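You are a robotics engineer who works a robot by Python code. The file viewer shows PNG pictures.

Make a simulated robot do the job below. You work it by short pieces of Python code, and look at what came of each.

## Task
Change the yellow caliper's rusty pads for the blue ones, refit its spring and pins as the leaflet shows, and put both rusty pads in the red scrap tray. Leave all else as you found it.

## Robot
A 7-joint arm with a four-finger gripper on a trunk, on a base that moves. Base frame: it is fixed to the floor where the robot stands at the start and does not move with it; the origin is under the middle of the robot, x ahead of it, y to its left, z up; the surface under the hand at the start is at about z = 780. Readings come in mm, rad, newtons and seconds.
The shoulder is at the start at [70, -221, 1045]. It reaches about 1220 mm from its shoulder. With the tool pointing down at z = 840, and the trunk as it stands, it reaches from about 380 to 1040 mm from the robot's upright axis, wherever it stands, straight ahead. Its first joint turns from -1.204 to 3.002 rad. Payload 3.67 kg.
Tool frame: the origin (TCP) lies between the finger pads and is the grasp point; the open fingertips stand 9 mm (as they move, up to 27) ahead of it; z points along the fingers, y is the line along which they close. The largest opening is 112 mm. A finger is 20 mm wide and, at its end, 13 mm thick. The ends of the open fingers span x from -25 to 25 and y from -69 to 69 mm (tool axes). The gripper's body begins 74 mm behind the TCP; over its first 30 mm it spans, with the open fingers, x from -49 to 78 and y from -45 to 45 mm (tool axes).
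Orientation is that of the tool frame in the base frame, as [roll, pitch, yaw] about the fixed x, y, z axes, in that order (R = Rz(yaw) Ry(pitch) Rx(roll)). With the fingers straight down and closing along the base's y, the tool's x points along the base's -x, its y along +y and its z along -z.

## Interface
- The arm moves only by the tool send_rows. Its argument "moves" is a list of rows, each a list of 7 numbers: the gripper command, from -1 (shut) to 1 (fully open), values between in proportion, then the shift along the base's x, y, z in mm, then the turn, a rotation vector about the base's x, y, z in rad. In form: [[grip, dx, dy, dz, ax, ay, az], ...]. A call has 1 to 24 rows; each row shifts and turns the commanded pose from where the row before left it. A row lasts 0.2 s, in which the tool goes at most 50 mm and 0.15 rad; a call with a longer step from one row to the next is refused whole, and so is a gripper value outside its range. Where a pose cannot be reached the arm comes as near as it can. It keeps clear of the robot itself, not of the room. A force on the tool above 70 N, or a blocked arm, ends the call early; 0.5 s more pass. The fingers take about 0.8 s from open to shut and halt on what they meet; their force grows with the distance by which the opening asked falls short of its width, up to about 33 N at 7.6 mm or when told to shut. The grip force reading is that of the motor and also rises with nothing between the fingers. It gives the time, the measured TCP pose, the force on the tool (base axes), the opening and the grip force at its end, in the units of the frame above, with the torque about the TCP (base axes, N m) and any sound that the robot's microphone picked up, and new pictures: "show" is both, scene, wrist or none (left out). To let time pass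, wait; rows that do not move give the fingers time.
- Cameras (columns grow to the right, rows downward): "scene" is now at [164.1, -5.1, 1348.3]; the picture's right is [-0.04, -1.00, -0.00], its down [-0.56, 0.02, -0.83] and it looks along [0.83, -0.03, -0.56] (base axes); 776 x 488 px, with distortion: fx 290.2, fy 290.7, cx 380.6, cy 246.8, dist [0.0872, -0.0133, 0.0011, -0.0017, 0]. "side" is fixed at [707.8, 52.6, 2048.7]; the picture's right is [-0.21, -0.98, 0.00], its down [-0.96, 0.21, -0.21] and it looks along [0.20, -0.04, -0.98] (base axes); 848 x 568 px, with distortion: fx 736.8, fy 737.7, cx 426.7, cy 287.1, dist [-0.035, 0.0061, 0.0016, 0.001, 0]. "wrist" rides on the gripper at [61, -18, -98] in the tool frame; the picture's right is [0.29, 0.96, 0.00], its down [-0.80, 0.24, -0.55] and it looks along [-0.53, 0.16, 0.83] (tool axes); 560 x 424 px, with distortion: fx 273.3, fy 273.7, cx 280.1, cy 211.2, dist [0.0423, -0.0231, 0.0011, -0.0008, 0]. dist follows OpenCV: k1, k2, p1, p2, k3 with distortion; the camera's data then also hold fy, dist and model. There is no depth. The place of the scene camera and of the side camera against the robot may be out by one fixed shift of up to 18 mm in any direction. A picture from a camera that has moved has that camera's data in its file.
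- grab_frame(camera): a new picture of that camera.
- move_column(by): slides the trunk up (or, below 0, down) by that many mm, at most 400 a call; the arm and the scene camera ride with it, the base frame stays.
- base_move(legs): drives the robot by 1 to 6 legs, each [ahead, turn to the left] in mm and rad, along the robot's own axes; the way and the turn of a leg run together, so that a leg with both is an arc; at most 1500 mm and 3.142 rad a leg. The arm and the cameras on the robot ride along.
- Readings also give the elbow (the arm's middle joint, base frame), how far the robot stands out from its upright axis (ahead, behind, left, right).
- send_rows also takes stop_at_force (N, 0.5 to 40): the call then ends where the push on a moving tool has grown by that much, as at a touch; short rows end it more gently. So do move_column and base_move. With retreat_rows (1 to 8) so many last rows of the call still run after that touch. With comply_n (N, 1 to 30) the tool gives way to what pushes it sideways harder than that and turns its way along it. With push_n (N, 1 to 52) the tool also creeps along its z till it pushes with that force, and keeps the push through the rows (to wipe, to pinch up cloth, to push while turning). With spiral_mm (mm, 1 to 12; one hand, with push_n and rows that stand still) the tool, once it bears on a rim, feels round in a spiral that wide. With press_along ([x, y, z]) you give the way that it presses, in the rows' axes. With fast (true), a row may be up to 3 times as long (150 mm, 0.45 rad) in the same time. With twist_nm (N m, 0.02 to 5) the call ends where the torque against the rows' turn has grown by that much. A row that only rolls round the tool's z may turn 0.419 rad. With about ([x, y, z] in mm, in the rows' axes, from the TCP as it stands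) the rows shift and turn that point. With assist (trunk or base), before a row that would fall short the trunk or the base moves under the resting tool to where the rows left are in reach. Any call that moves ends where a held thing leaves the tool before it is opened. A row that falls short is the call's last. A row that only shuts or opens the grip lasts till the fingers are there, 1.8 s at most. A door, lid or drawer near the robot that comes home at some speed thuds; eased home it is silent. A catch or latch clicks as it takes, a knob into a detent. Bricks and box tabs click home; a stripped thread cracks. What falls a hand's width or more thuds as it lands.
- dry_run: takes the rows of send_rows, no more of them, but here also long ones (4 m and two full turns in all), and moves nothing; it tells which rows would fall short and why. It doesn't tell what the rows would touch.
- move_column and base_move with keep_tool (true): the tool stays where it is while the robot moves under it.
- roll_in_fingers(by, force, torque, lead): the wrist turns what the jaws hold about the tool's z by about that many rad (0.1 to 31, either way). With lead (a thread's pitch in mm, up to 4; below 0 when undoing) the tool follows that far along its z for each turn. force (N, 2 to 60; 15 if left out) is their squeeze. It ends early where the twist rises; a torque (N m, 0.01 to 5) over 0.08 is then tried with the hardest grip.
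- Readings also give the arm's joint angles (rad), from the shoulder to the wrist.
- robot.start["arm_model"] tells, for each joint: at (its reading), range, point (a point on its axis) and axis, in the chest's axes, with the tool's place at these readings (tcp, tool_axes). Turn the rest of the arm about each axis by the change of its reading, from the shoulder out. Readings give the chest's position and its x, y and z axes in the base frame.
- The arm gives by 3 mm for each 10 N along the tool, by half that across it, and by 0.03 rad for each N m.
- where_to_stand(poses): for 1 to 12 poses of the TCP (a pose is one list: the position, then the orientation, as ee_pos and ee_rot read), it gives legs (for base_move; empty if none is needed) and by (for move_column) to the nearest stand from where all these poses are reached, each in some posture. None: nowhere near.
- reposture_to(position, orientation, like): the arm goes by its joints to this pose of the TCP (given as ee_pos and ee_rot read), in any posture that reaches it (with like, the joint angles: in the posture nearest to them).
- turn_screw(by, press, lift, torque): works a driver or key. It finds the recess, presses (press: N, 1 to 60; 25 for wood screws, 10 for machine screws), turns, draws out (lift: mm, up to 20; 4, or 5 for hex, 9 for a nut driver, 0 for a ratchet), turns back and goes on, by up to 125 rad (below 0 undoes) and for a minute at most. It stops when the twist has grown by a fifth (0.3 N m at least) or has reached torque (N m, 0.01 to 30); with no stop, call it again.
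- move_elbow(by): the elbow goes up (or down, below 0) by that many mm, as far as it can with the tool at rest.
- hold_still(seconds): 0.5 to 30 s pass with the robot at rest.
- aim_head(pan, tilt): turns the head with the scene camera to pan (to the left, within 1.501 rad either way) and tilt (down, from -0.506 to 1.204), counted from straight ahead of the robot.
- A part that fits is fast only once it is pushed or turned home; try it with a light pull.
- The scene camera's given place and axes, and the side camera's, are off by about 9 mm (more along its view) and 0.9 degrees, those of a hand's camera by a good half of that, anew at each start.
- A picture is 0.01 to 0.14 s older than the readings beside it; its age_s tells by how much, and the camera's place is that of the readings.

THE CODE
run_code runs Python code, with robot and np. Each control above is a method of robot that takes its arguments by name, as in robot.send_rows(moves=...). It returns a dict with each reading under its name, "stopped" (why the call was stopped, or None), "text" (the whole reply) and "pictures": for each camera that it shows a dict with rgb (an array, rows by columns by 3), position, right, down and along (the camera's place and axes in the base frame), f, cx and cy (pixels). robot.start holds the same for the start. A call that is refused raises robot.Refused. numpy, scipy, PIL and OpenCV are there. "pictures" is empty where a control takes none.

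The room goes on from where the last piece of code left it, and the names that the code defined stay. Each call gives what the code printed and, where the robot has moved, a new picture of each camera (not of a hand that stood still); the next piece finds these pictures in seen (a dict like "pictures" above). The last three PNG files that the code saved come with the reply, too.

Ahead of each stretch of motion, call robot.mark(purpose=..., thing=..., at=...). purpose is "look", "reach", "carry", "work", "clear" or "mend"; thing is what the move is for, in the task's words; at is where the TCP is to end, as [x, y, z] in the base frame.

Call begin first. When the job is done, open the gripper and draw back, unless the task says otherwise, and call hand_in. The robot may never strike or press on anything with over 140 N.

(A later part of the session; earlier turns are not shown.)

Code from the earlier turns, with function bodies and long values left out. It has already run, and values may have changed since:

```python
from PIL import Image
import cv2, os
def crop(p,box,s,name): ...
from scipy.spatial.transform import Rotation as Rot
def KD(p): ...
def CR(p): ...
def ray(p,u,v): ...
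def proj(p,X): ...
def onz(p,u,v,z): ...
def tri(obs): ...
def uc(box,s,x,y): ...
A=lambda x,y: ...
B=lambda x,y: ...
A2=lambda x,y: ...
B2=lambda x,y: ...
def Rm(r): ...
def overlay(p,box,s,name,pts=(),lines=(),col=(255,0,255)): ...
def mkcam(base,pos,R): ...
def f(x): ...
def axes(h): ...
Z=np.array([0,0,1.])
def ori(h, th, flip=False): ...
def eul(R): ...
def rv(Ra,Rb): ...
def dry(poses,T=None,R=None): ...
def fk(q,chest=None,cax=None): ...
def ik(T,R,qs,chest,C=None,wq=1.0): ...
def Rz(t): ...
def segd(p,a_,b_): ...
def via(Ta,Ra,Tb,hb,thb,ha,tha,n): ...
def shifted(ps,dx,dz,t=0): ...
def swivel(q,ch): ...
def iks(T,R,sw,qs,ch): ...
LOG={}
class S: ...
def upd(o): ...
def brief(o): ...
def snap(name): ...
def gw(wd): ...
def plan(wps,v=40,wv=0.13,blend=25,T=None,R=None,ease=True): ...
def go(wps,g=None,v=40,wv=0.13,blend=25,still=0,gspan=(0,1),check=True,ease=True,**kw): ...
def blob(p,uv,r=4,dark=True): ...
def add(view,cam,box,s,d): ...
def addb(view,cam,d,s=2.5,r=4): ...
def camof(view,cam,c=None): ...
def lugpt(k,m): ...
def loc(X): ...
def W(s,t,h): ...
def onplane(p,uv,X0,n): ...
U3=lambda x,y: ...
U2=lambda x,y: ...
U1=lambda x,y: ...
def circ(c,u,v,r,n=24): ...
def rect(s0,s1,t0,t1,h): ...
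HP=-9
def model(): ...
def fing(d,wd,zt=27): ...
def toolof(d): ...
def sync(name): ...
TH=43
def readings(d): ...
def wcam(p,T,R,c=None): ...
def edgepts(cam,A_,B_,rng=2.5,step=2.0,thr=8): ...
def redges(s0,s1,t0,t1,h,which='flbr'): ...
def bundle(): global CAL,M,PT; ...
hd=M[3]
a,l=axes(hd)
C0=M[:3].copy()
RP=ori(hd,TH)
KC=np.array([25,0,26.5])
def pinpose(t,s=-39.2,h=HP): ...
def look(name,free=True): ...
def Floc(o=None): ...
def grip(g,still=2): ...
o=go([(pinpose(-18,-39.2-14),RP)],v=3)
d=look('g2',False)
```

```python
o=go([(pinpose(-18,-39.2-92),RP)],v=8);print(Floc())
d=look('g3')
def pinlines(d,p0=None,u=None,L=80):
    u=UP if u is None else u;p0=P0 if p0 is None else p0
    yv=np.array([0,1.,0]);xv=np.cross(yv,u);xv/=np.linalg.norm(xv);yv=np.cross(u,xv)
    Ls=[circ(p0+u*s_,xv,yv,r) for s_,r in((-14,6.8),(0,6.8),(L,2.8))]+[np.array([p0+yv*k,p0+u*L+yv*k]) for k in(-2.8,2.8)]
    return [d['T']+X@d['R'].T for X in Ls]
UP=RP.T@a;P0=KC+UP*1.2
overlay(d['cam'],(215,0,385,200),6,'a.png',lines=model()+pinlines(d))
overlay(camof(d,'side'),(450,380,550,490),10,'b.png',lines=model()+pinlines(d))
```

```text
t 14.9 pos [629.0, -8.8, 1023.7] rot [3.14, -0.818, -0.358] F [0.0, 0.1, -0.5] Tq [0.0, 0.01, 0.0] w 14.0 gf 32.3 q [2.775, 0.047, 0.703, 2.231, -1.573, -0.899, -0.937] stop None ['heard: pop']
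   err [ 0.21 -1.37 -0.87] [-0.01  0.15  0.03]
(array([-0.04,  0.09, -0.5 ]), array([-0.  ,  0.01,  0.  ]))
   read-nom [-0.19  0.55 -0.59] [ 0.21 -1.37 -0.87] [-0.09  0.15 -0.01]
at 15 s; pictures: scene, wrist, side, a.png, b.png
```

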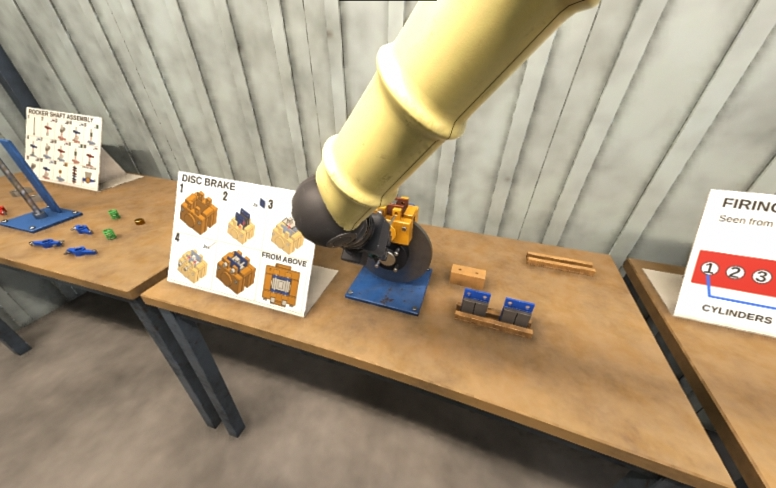

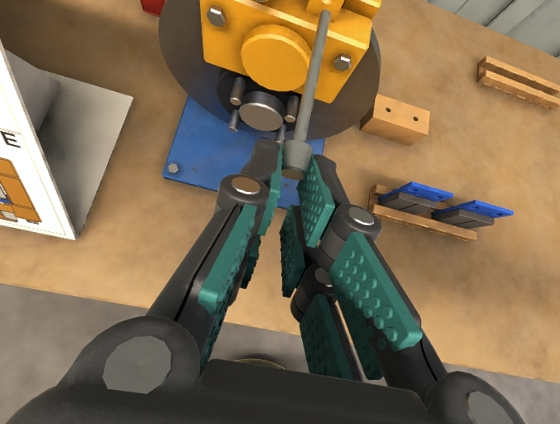

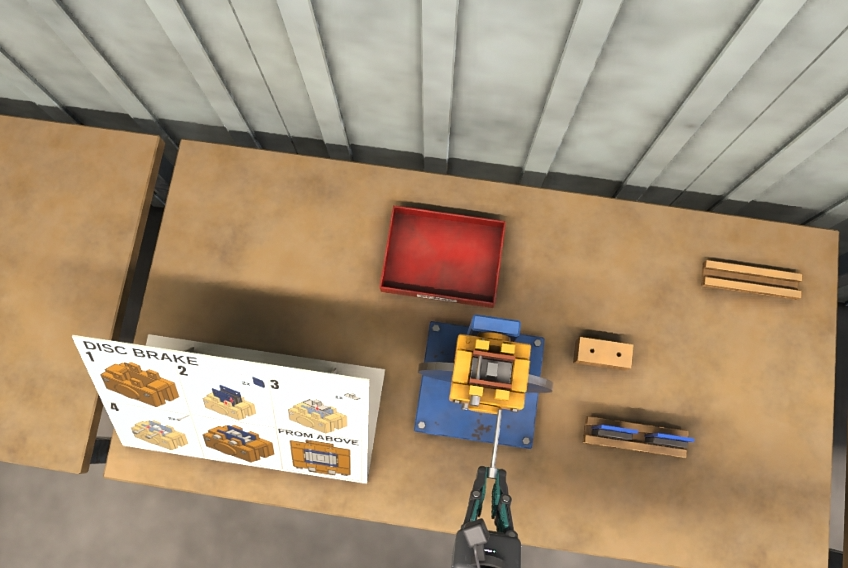

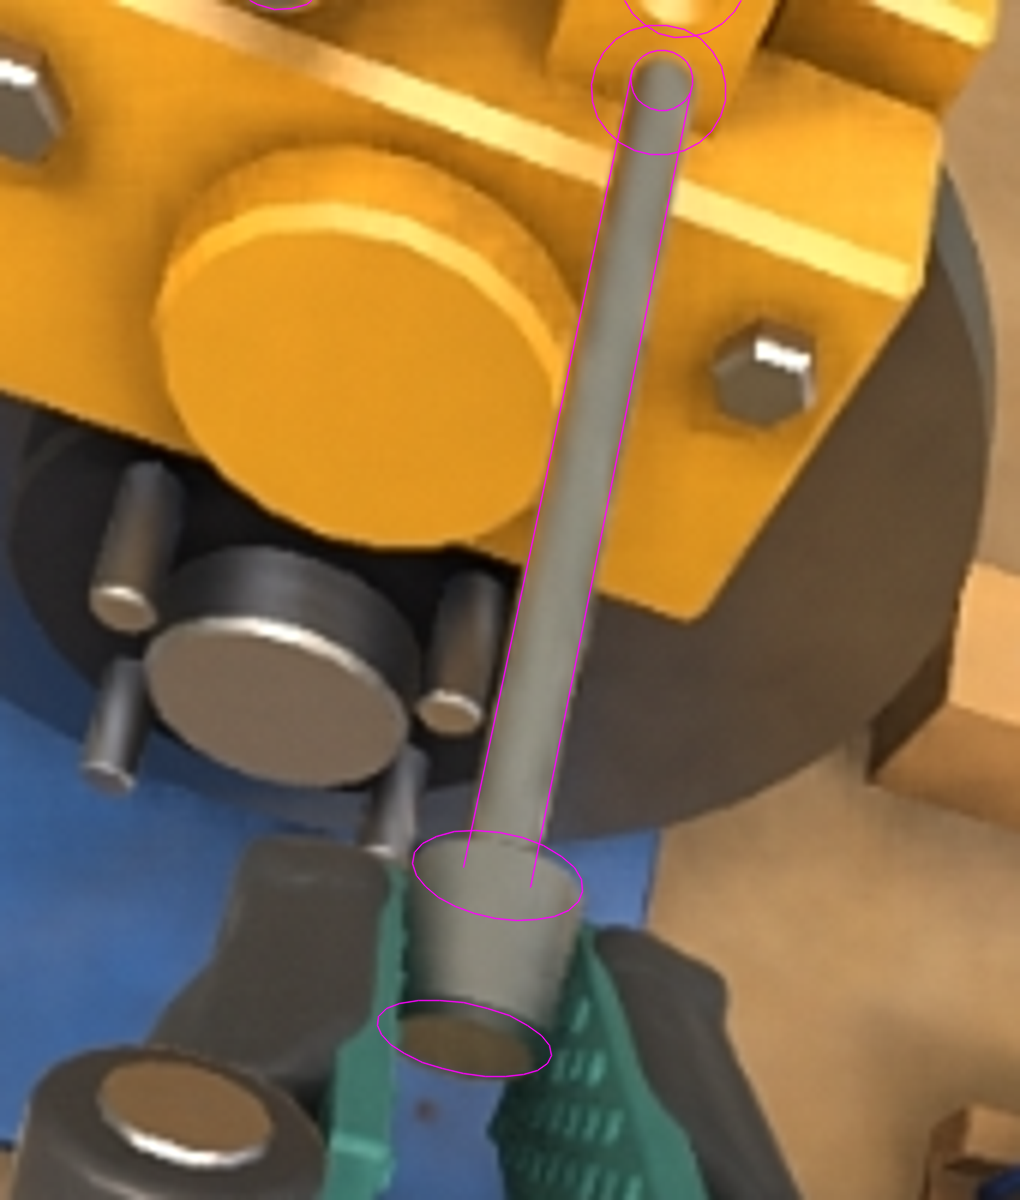

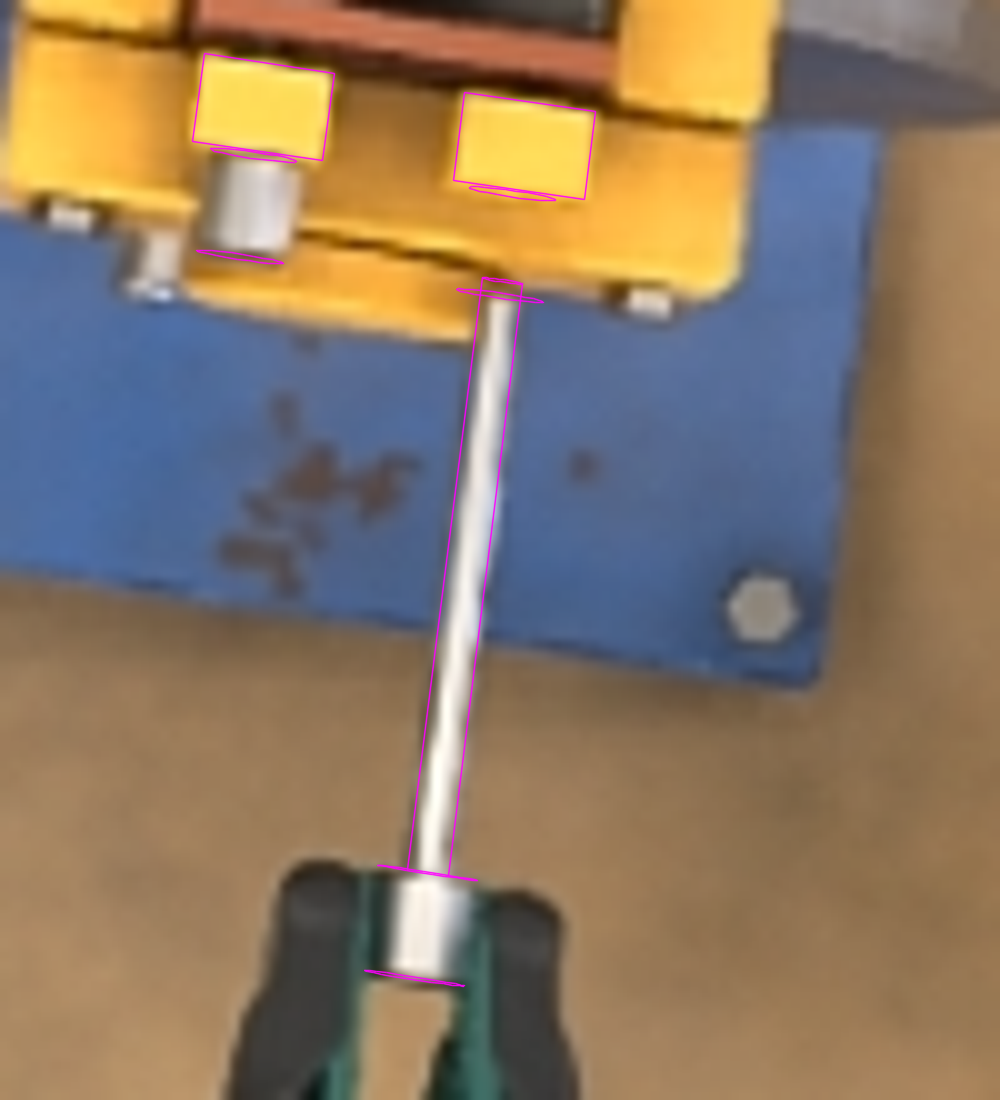

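```python
def boxpts(x,y,z,n=5):
    g=np.array(np.meshgrid(np.linspace(*x,n),np.linspace(*y,n),np.linspace(*z,n))).reshape(3,-1).T;return g
def ztip(wd): return float(np.interp(wd,[0,20,45,70,90,112],[26,26.7,26.7,23.5,18,9]))
def handpts(wd):
    zt=ztip(wd);Ps=[boxpts((-49,78),(-45,45),(-150,-74)),boxpts((50,95),(-45,5),(-135,-85)),boxpts((-55,55),(-55,55),(-280,-150))]
    for sg in(-1,1):
        for xs in((5,25),(-25,-5)):
            Ps+=[boxpts(xs,(sg*wd/2,sg*(wd/2+13)),(zt-22,zt)),boxpts(xs,(sg*wd/2,sg*(wd/2+22)),(-74,zt-28))]
    return np.vstack(Ps)
OB=dict(body=((-46,46),(-53,53),(-90,-21)),bridgeL=((-22,22),(30,53),(-30,-14)),bridgeR=((-22,22),(-53,-30),(-30,-14)),lugsF=((-38,-26),(-27,27),(-22,0)),lugsB=((26,38),(-27,27),(-22,0)),cover=((-56,56),(-24,24),(-160,-29)),disc=((-8,8),(-108,108),(-240,-25)),post=((56,85),(-35,35),(-240,-25)),nipple=((30,42),(35,45),(-22,-5)),
 rack=((-70,-25),(-365,-185),(-255,-230)),bluepads=((-60,-35),(-352,-198),(-255,-168)),block=((58,101),(-246,-154),(-255,-215)),table=((-220,400),(-700,560),(-300,-253)),leaflet=((-200,20),(130,560),(-255,20)))
def clear(wps,wd,extra=None,skip=(),**kw):
    H=handpts(wd) if extra is None else np.vstack([handpts(wd),extra]);res={}
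    for p,r in plan(wps,v=kw.get('v',40)/4,wv=.13/4,blend=kw.get('blend',25)):
        X=(p+H@r.T-C0)@np.array([a,l,Z]).T
        for k,b in OB.items():
            if k in skip: continue
            b=np.array(b,float);e=np.maximum(b[:,0]-X,X-b[:,1]);dd=(np.linalg.norm(np.clip(e,0,None),axis=1)+np.minimum(e.max(1),0)).min();res[k]=min(res.get(k,1e9),round(float(dd),1))
    r={k:v for k,v in res.items() if v<40};print('clear',r);return min(res.values())
pinpts=np.array([P0+UP*s_ for s_ in np.linspace(0,80,9)]);TIP=P0+UP*80
RB=ori(hd-np.pi/2,TH+90);print(RB@UP)
def blockpose(h,dz,tip=None,R=None):
    R=RB if R is None else R;return PT[h]+Z*dz-R@(TIP if tip is None else tip)
wp=[(W(-110,-150,-10),ori(hd-.8,TH+50)),(blockpose('h1',55),RB),(blockpose('h1',12),RB)]
if clear(wp,14,pinpts)>8:
    robot.mark(purpose='carry',thing='right pin to the wooden pin block',at=blockpose('h1',-30).tolist())
    go(wp);d=look('b1')
    overlay(d['cam'],(215,0,385,200),6,'a.png',lines=pinlines(d)+[circ(PT[h],a,l,3.5) for h in('h1','h2')])
    overlay(camof(d,'scene'),(435,205,515,295),12,'b.png',lines=pinlines(d)+[circ(PT[h],a,l,3.5) for h in('h1','h2')])
```

```text
[-0. -0. -1.]
clear {'body': -1.8, 'bridgeR': 20.3, 'lugsF': 9.7, 'cover': 16.0, 'disc': 16.7, 'block': 11.7}
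at 15 s; pictures: none, as the robot has not moved
```

```python
wp=[(W(-150,-130,-10),ori(hd-.65,TH+40)),(blockpose('h1',55),RB),(blockpose('h1',12),RB)]
if clear(wp,14,pinpts)>6:
    robot.mark(purpose='carry',thing='right pin to the wooden pin block',at=blockpose('h1',-30).tolist())
    go(wp);d=look('b1')
    overlay(d['cam'],(215,0,385,200),6,'a.png',lines=pinlines(d)+[circ(PT[h],a,l,3.5) for h in('h1','h2')])
    overlay(camof(d,'scene'),(435,205,515,295),12,'b.png',lines=pinlines(d)+[circ(PT[h],a,l,3.5) for h in('h1','h2')])
```

```text
clear {'body': 2.4, 'bridgeR': 26.4, 'lugsF': 11.2, 'cover': 16.3, 'disc': 10.7, 'block': 11.7}
at 15 s; pictures: none, as the robot has not moved
```

```python
wp=[(W(-172,-150,-5),ori(hd-.7,TH+45)),(blockpose('h1',55),RB),(blockpose('h1',12),RB)]
if clear(wp,14,pinpts)>6:
    robot.mark(purpose='carry',thing='right pin to the wooden pin block',at=blockpose('h1',-30).tolist())
    go(wp);d=look('b1')
    overlay(d['cam'],(215,0,385,200),6,'a.png',lines=pinlines(d)+[circ(PT[h],a,l,3.5) for h in('h1','h2')])
    overlay(camof(d,'scene'),(435,205,515,295),12,'b.png',lines=pinlines(d)+[circ(PT[h],a,l,3.5) for h in('h1','h2')])
```

```text
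clear {'body': 5.8, 'bridgeR': 28.4, 'lugsF': 12.1, 'cover': 16.5, 'disc': 19.8, 'bluepads': 39.5, 'block': 11.7}
at 15 s; pictures: none, as the robot has not moved
```

```python
wp=[(W(-182,-150,15),ori(hd-.7,TH+40)),(blockpose('h1',55),RB),(blockpose('h1',12),RB)]
if clear(wp,14,pinpts)>6:
    robot.mark(purpose='carry',thing='right pin to the wooden pin block',at=blockpose('h1',-30).tolist())
    go(wp);d=look('b1')
    overlay(d['cam'],(215,0,385,200),6,'a.png',lines=pinlines(d)+[circ(PT[h],a,l,3.5) for h in('h1','h2')])
    overlay(camof(d,'scene'),(435,205,515,295),12,'b.png',lines=pinlines(d)+[circ(PT[h],a,l,3.5) for h in('h1','h2')])
```

```text
clear {'body': 8.2, 'bridgeR': 29.0, 'lugsF': 12.2, 'cover': 17.8, 'disc': 20.3, 'block': 11.7}
t 19.3 pos [802.1, -242.8, 948.3] rot [3.14, 0.747, -1.929] F [0.1, 0.5, 0.6] Tq [-0.01, -0.01, 0.02] w 14.0 gf 32.5 q [2.304, 0.874, 0.663, 1.737, -0.485, -0.703, -1.04] stop None []
   err [-2.05  0.57  0.2 ] [-0.16  0.13  0.15]
   read-nom [-1.18  1.04 -1.21] [-2.05  0.57  0.2 ] [-0.14  0.07  0.18]
at 19 s; pictures: scene, wrist, side, a.png, b.png
```

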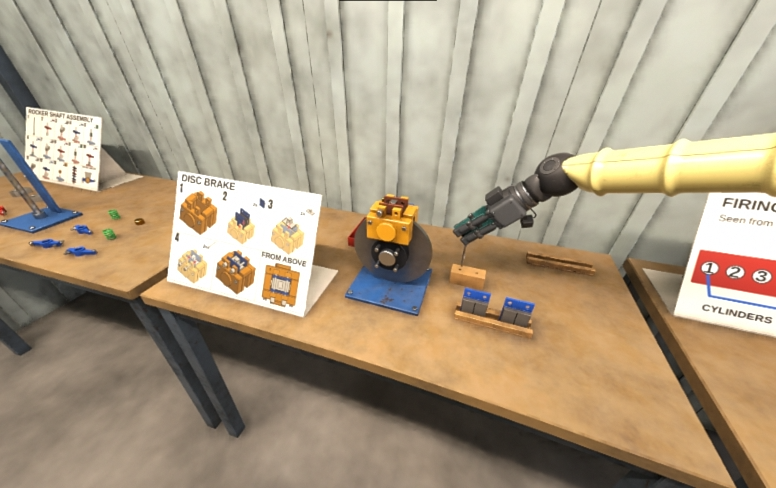

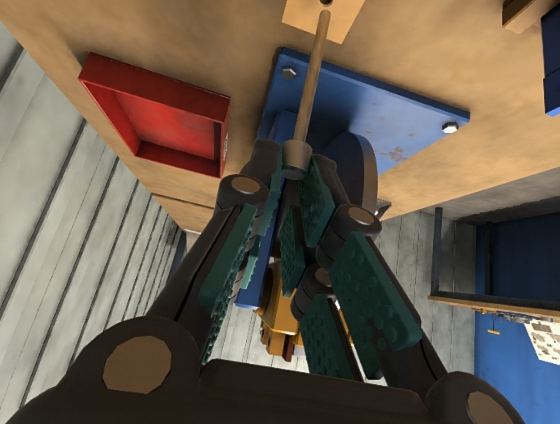

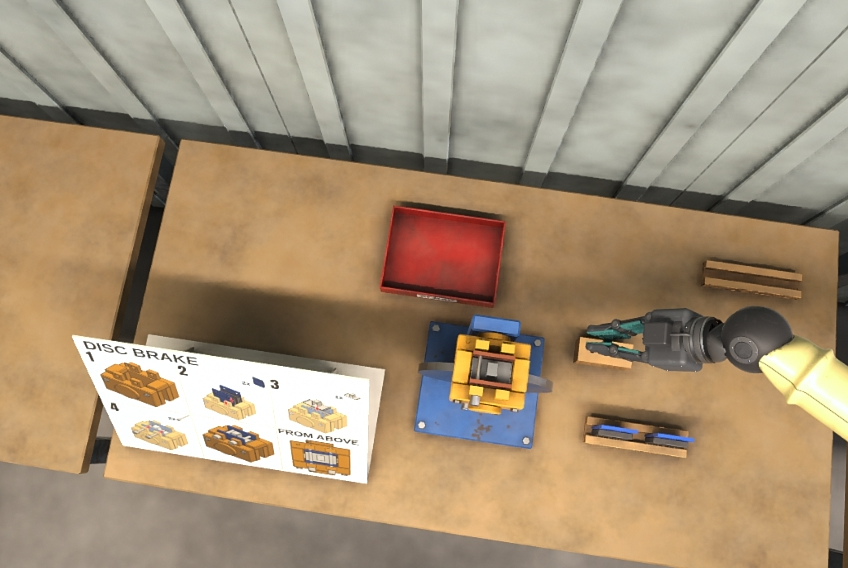

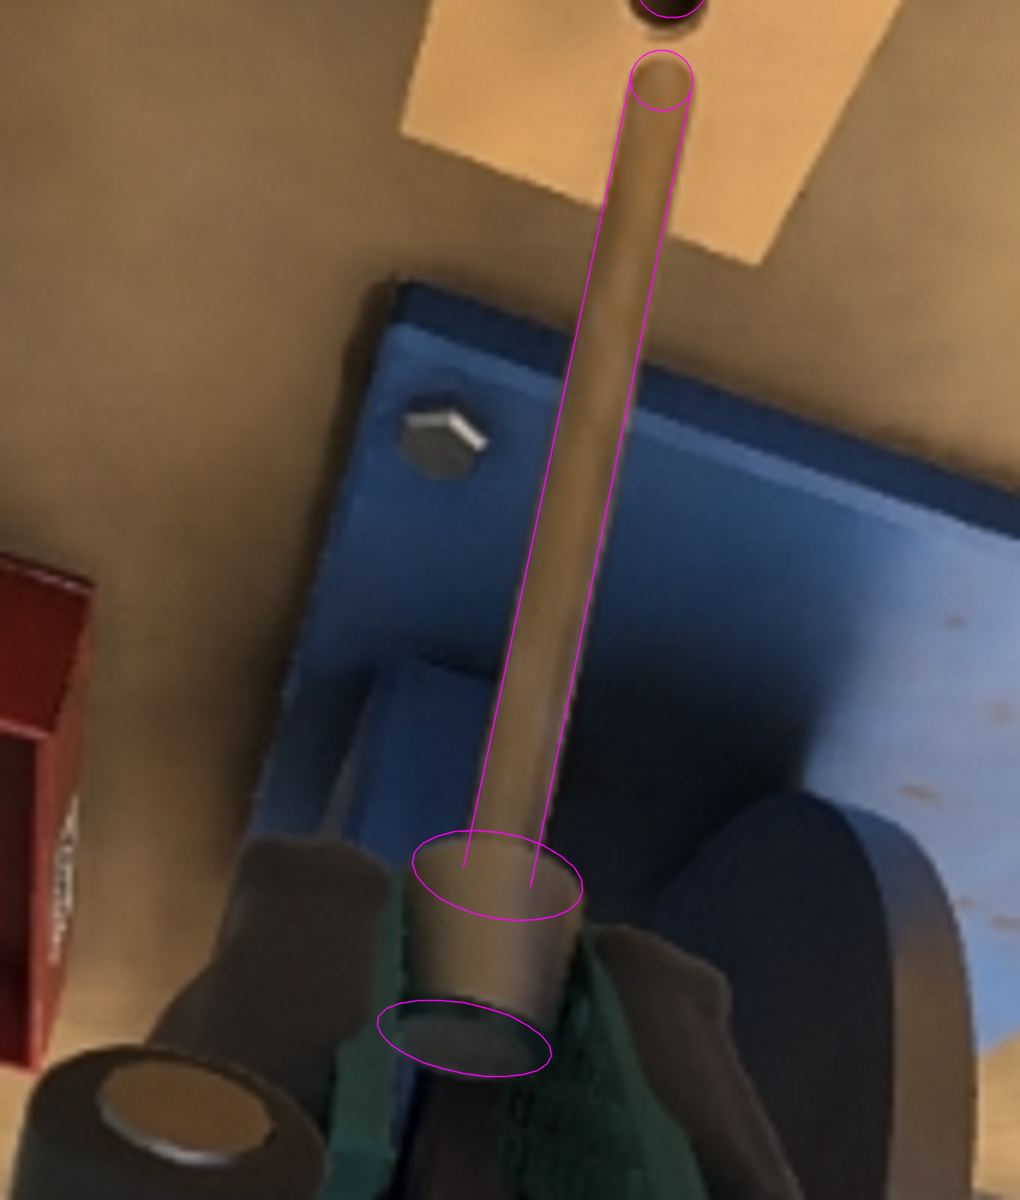

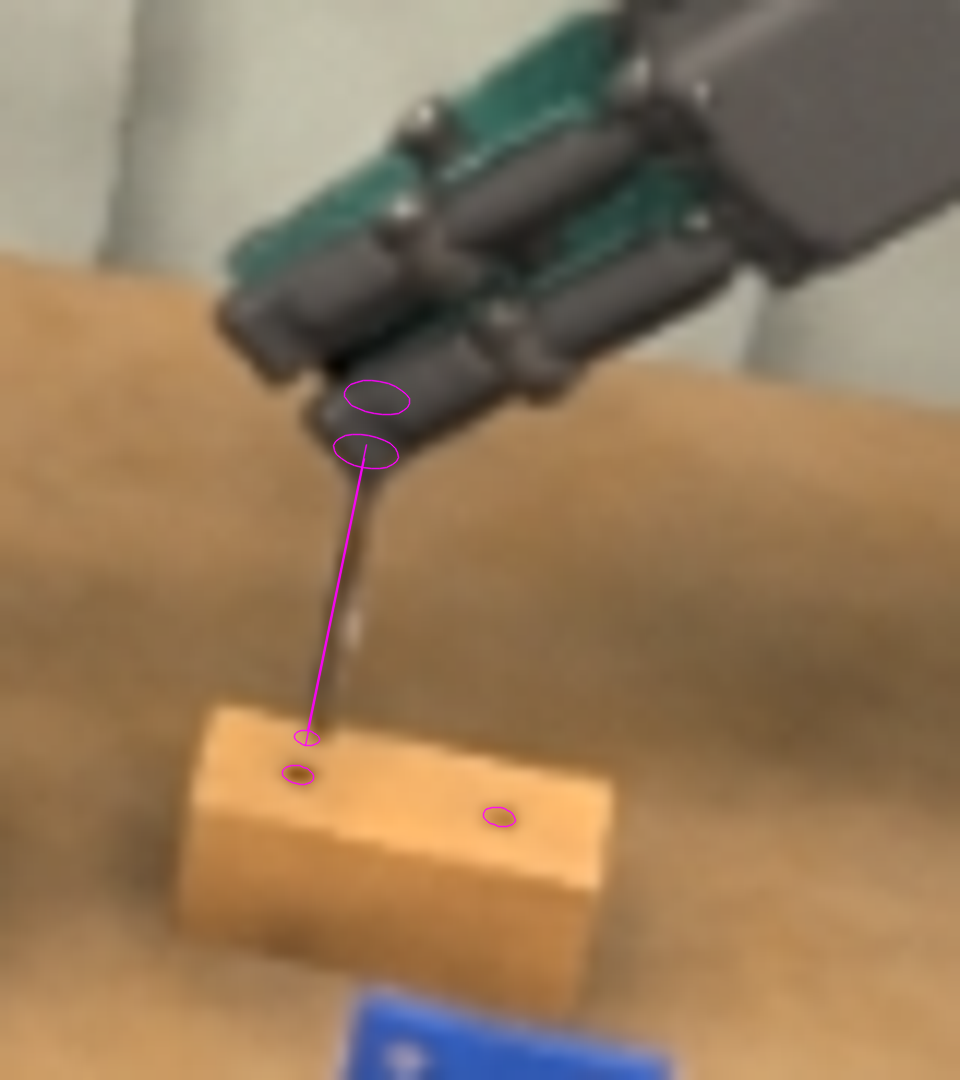

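```python
for n in('start','w1','w2','w3','w4'): LOG[n]['cam']=wcam(LOG[n]['wrist'],LOG[n]['T'],LOG[n]['R'])
def patches(items,name,r=12,s=10,cols=6):
    tiles=[];boxes=[]
    for i,(cam,X,lab) in enumerate(items):
        uv=proj(cam,X)[0];x0,y0=int(round(uv[0]))-r,int(round(uv[1]))-r
        im=np.array(Image.fromarray(cam['rgb']).crop((x0,y0,x0+2*r,y0+2*r)).resize((2*r*s,2*r*s),Image.BICUBIC))
        cv2.drawMarker(im,(int((uv[0]+.5-x0)*s),int((uv[1]+.5-y0)*s)),(255,0,255),cv2.MARKER_CROSS,9,1);cv2.putText(im,lab,(3,14),0,.5,(255,255,255),1);tiles.append(im);boxes.append((x0,y0))
    while len(tiles)%cols: tiles.append(tiles[0]*0)
    Image.fromarray(np.vstack([np.hstack(tiles[i:i+cols]) for i in range(0,len(tiles),cols)])).save(name);return boxes
def quadfit(cam,Xs,rng=3):
    # fit the lines of a polygon, return its corners (undistorted intersections, re-projected)
    Ls=[]
    for i in range(len(Xs)):
        e=edgepts(cam,Xs[i],Xs[(i+1)%len(Xs)],rng=rng,step=1.5)
        if len(e)<4: Ls.append(None);continue
        D=np.array([ray(cam,*x[1])[1] for x in e]);wt=np.ones(len(D))
        for _ in range(6):
            n=np.linalg.svd(D*wt[:,None])[2][-1];r=abs(D@n)*cam['f'];wt=1/np.sqrt(1+(r/.25)**2)
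        Ls.append(n)
    out=[]
    for i in range(len(Xs)):
        if Ls[i] is None or Ls[i-1] is None: out.append(None);continue
        dd=np.cross(Ls[i],Ls[i-1]);dd*=np.sign(dd@cam['along']);out.append(proj(cam,cam['position']+dd/np.linalg.norm(dd)*200)[0])
    return out
hc=(PT['h1']+PT['h2'])/2+Z*1
BK=[hc+a*i*20+l*j*45 for i,j in((1,1),(1,-1),(-1,-1),(-1,1))]
it=[];QF={}
for n,cn in [('w1','wrist'),('w2','wrist'),('w3','wrist'),('g3','wrist'),('b1','wrist'),('start','side')]:
    cam=LOG[n]['cam'] if cn=='wrist' else camof(n,cn);q=quadfit(cam,BK);QF[n,cn]=q
    print(n,[None if x is None else x-proj(cam,X)[0] for x,X in zip(q,BK)])
    for j,x in enumerate(q):
        if x is not None: o_,d_=ray(cam,*x);it.append((cam,o_+d_*200,n+str(j)))
it+=[(LOG['b1']['cam'],PT[k],k) for k in('bBR','bFR')]
bx=patches(it,'a.png')
```

```text
w1 [array([-0.12, -0.16]), array([-0.05, -0.3 ]), array([ 0.09, -0.17]), array([ 0.1 , -0.09])]
w2 [array([-0.31, -0.19]), array([-0.19, -0.14]), array([-0.26, -0.03]), array([-0.19,  0.08])]
w3 [array([-0.41, -0.13]), array([-0.2 , -0.05]), array([-0.16,  0.  ]), array([-0.19,  0.  ])]
g3 [array([0.07, 0.05]), array([ 0.15, -0.09]), array([-0.17, -0.09]), array([-0.41, -0.1 ])]
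b1 [array([-1.15,  1.33]), None, None, array([-1.  ,  1.21])]
start [array([-0.  , -0.22]), array([ 0.01, -0.23]), array([ 0.06, -0.09]), array([-0.22, -0.14])]
at 19 s; pictures: a.png
```

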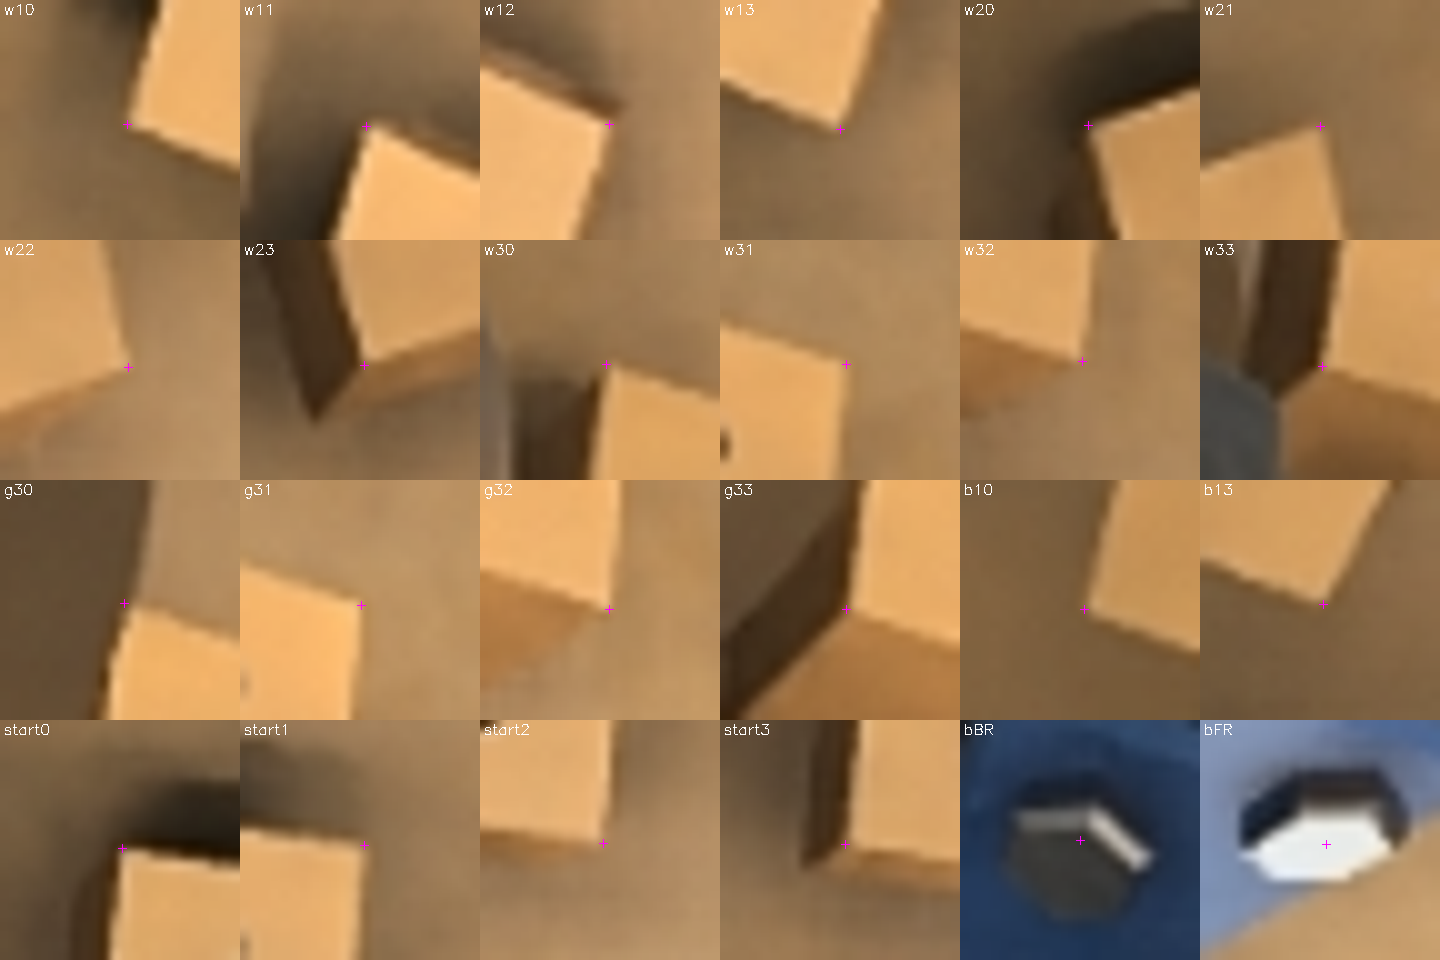

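```python
d=LOG['b1'];q=QF['b1','wrist']
PT['h1'][2]=PT['h2'][2]=820
sh=np.mean([onz(d['cam'],*q[j],820)-BK[j] for j in(0,3)],0);sh[2]=0
tipnow=d['T']+d['R']@TIP;corr=PT['h1']+sh-tipnow;corr[2]=0
print(sh,corr,np.array([a,l])@corr);BC=corr
o=go([(blockpose('h1',3)+BC,RB),(blockpose('h1',-20)+BC,RB)],v=4,blend=2,stop_at_force=3);print(Floc())
d=look('b2',False)
overlay(d['cam'],(215,0,385,200),6,'a.png',lines=pinlines(d)+[circ(PT[h],a,l,3.5) for h in('h1','h2')])
```

```text
[0.59 0.38 0.  ] [1.54 0.27 0.  ] [1.35 0.8 ]
t 21.4 pos [806.0, -243.8, 917.2] rot [3.137, 0.748, -1.931] F [0.3, 0.7, 0.5] Tq [0.06, 0.02, -0.04] w 14.0 gf 32.5 q [2.257, 0.874, 0.663, 1.735, -0.485, -0.67, -1.068] stop None []
   err [ 0.31 -0.7  -0.43] [-0.07  0.23  0.15]
(array([0.03, 0.76, 0.5 ]), array([ 0.05,  0.04, -0.04]))
   read-nom [-0.35  0.54 -2.06] [ 0.31 -0.7  -0.43] [-0.04  0.17  0.2 ]
at 21 s; pictures: scene, wrist, side, a.png
```

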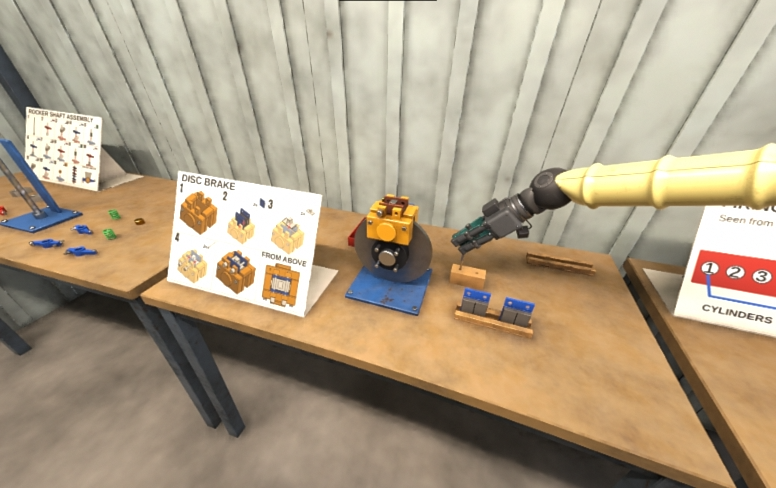

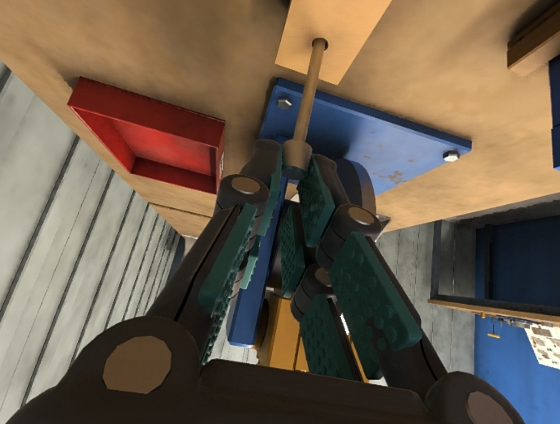

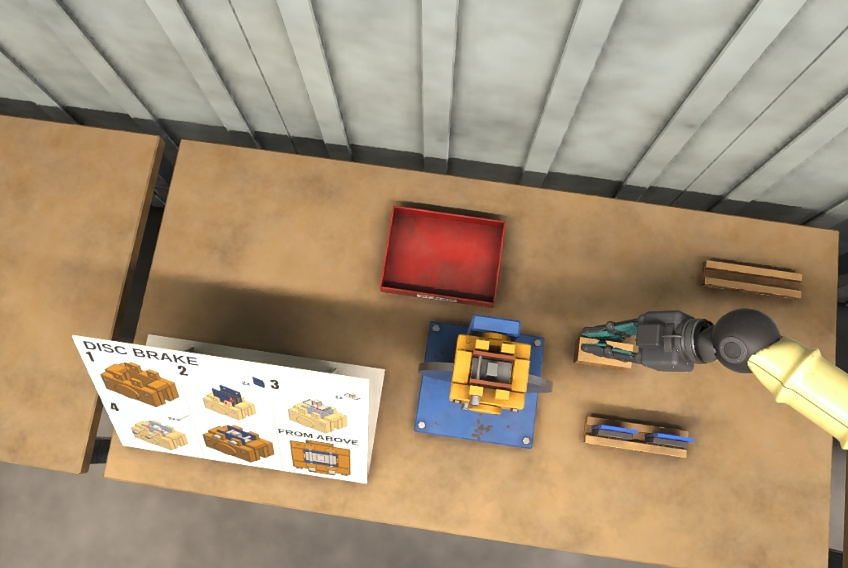

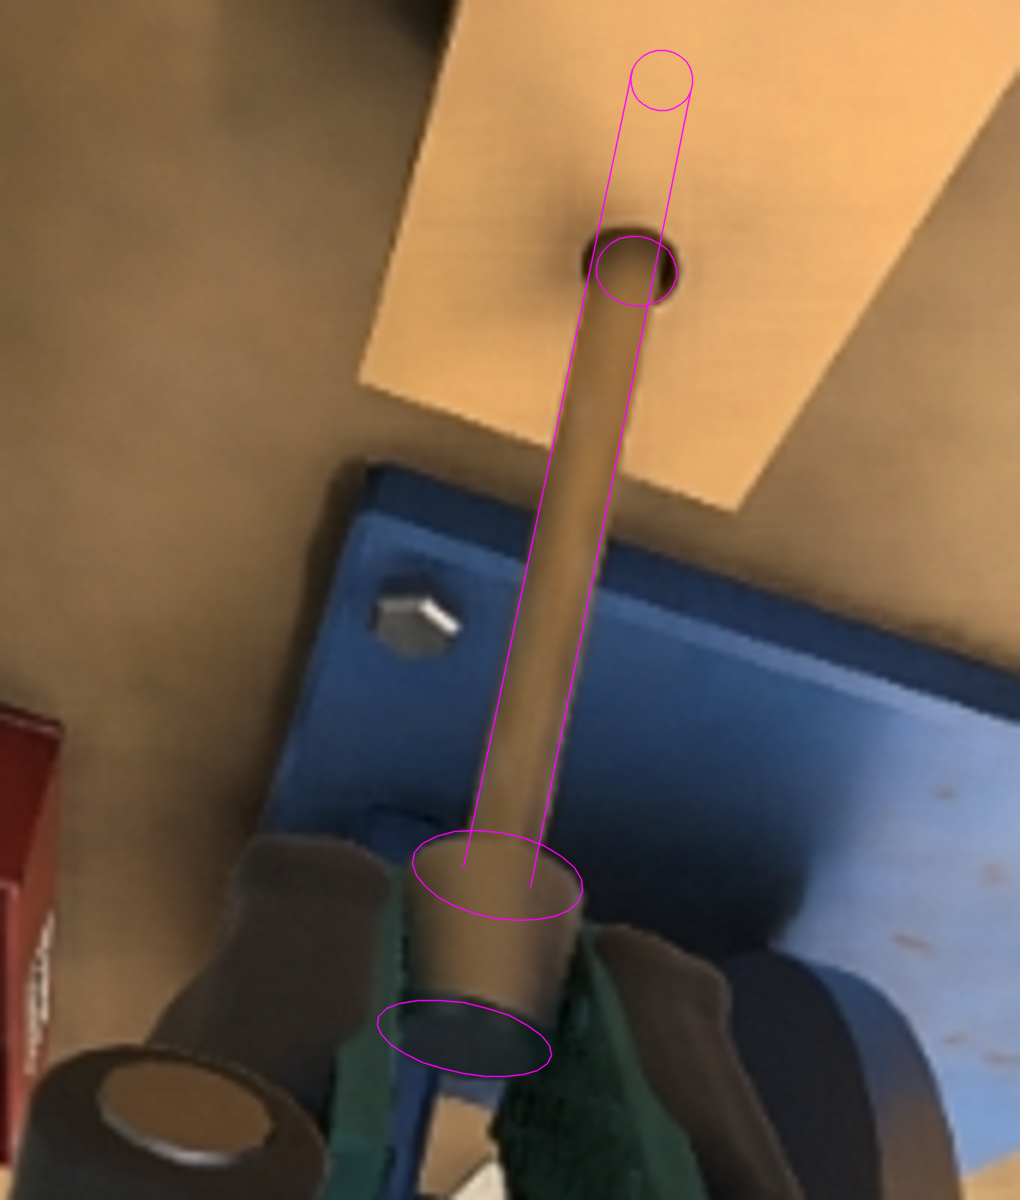

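```python
BC=BC-l*0.4
o=go([(blockpose('h1',-42)+BC,RB)],v=3,stop_at_force=3);print(Floc());print(o['text'][:400])
d=look('b3',False);print((S.T+S.R@TIP)[2],(d['T']+d['R']@TIP)[2])
overlay(d['cam'],(215,0,385,200),5,'a.png',lines=pinlines(d)+[circ(PT[h],a,l,3.5) for h in('h1','h2')])
```

```text
t 24.0 pos [806.3, -242.8, 896.1] rot [3.136, 0.748, -1.931] F [-1.5, 1.9, 0.7] Tq [0.1, 0.04, -0.02] w 14.0 gf 32.4 q [2.227, 0.876, 0.665, 1.737, -0.485, -0.648, -1.087] stop stopped in row 9: the force on the tool changed by as much as was asked; the commanded pose now lies on the row's line, as far along as the tool got []
   err [0.75 0.67 0.47] [-0.05  0.27  0.19]
(array([-2.07,  1.25,  0.7 ]), array([ 0.08,  0.07, -0.02]))
clock: 24.0
ee_pos: [806.3, -242.8, 896.1]
ee_rot: [3.136, 0.748, -1.931]
ft_force: [-1.5, 1.9, 0.7]
wrist_torque: [0.1, 0.04, -0.02]
width: 14.0
finger_force: 32.4
joint angles: [2.227, 0.876, 0.665, 1.737, -0.485, -0.648, -1.087]
elbow: [366.9, -605.1, 1235.4]
joints allow a turn about the tool's z of: [5.236, -2.269]
trunk travel left (down, up): [-493.0, 347.0]
robot x, y, heading: [2.9, -0.0,
   read-nom [-1.6   0.85 -0.48] [0. 0. 0.] [ 0.04 -0.03  0.  ]
778.4710430696422 778.2308833911069
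at 24 s; pictures: scene, wrist, side, a.png
```

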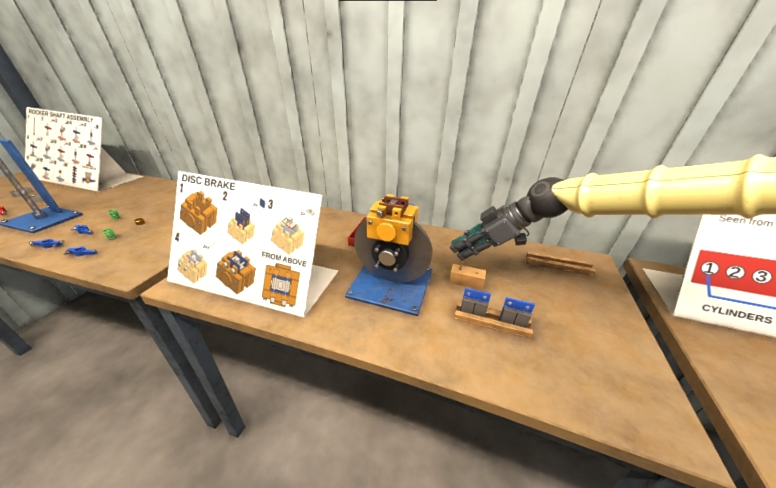

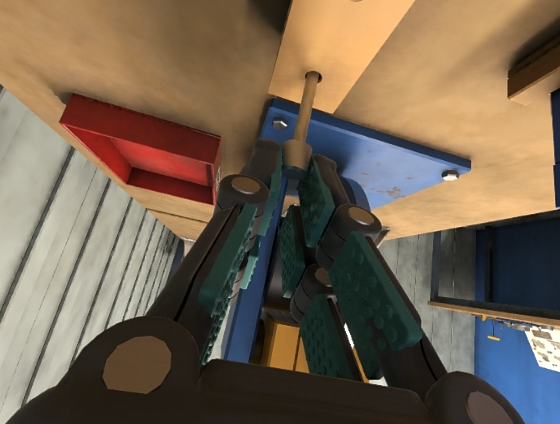

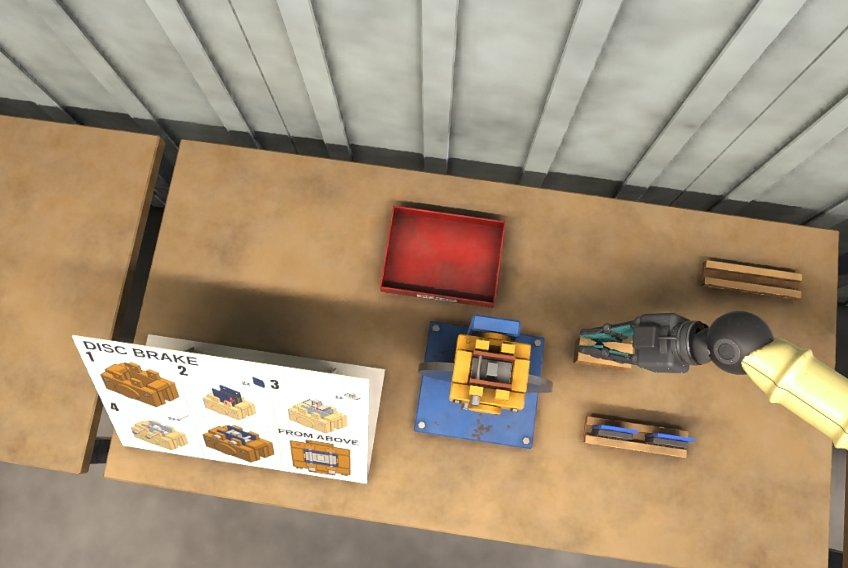

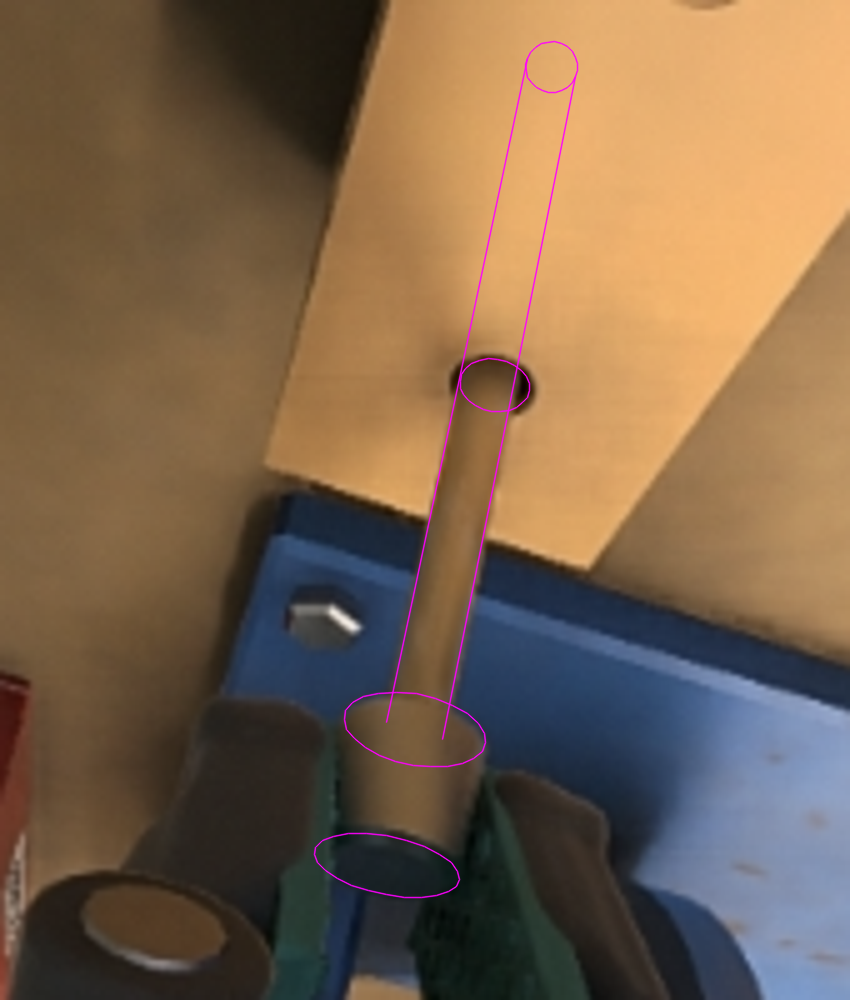

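```python
S.Rc=RB.copy();S.Tc=blockpose('h1',-41.7)+BC
def go(wps,g=None,v=40,wv=0.13,blend=25,still=0,gspan=(0,1),check=True,ease=True,**kw):
    ps=plan(wps,v,wv,blend,ease=ease);T,R=S.Tc,S.Rc;rows=[];g=S.g if g is None else g;allp=[(T,R)]+ps
    for i,(p,r) in enumerate(ps):
        f=np.clip(((i+1)/len(ps)-gspan[0])/max(gspan[1]-gspan[0],1e-6),0,1)
        rows.append([float(x) for x in (S.g+(g-S.g)*f,*(p-T),*rv(R,r))]);T,R=p,r
    rows+=[[float(g),0,0,0,0,0,0]]*still
    if check:
        idx=np.unique(np.linspace(0,len(ps)-1,min(len(ps),24)).round().astype(int))
        t=dry([ps[i] for i in idx],S.Tc,S.Rc)
        if 'every row is in reach' not in t: raise RuntimeError(t)
    for i in range(0,len(rows),24):
        o=upd(robot.send_rows(moves=rows[i:i+24],**kw))
        if o['stopped']: break
    S.g=g
    if any(k in kw for k in('comply_n','push_n')) or (o['stopped'] and "row's line" not in o['stopped']): S.Tc,S.Rc=S.T.copy(),S.R.copy()
    elif o['stopped']:
        Tm=(S.T+toolof(robot.grab_frame(camera='wrist')['pictures'])[0])/2;best=None
        for (p,r),(p2,r2) in zip(allp,allp[1:]):
            t=np.clip((Tm-p)@(p2-p)/max((p2-p)@(p2-p),1e-9),0,1);x=p+t*(p2-p);e=np.linalg.norm(x-Tm)
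            if best is None or e<best[0]: best=(e,x,Rot.from_rotvec(t*rv(r,r2)).as_matrix()@r)
        S.Tc,S.Rc=best[1:]
    else: S.Tc,S.Rc=T.copy(),R.copy()
    brief(o);print('   err(loc)',np.array([a,l,Z])@(S.T-T),np.degrees(rv(R,S.R)),'F,T local',*Floc(),'mean',np.array([a,l,Z])@o['mean force'] if 'mean force' in o else '')
    return o
REL={'h1':S.Tc.copy()}
robot.mark(purpose='clear',thing='right pin, standing in the block',at=(S.Tc+Z*40).tolist())
grip(gw(22),0);d=look('b4')
overlay(d['cam'],(215,0,385,200),5,'a.png',lines=pinlines(d)+[circ(PT[h],a,l,4) for h in('h1','h2')])
```

```text
t 24.9 pos [806.4, -243.2, 895.9] rot [3.137, 0.75, -1.932] F [0.4, 0.1, -0.2] Tq [-0.02, 0.03, -0.02] w 21.7 gf 0.1 q [2.227, 0.878, 0.665, 1.735, -0.485, -0.648, -1.087] stop None []
   F,T local [ 0.34  0.23 -0.2 ] [-0.03  0.02 -0.02]
   read-nom [-0.74  1.13 -0.45] [ 0.85  0.27 -0.03] [0.06 0.2  0.14]
at 25 s; pictures: scene, wrist, side, a.png
```

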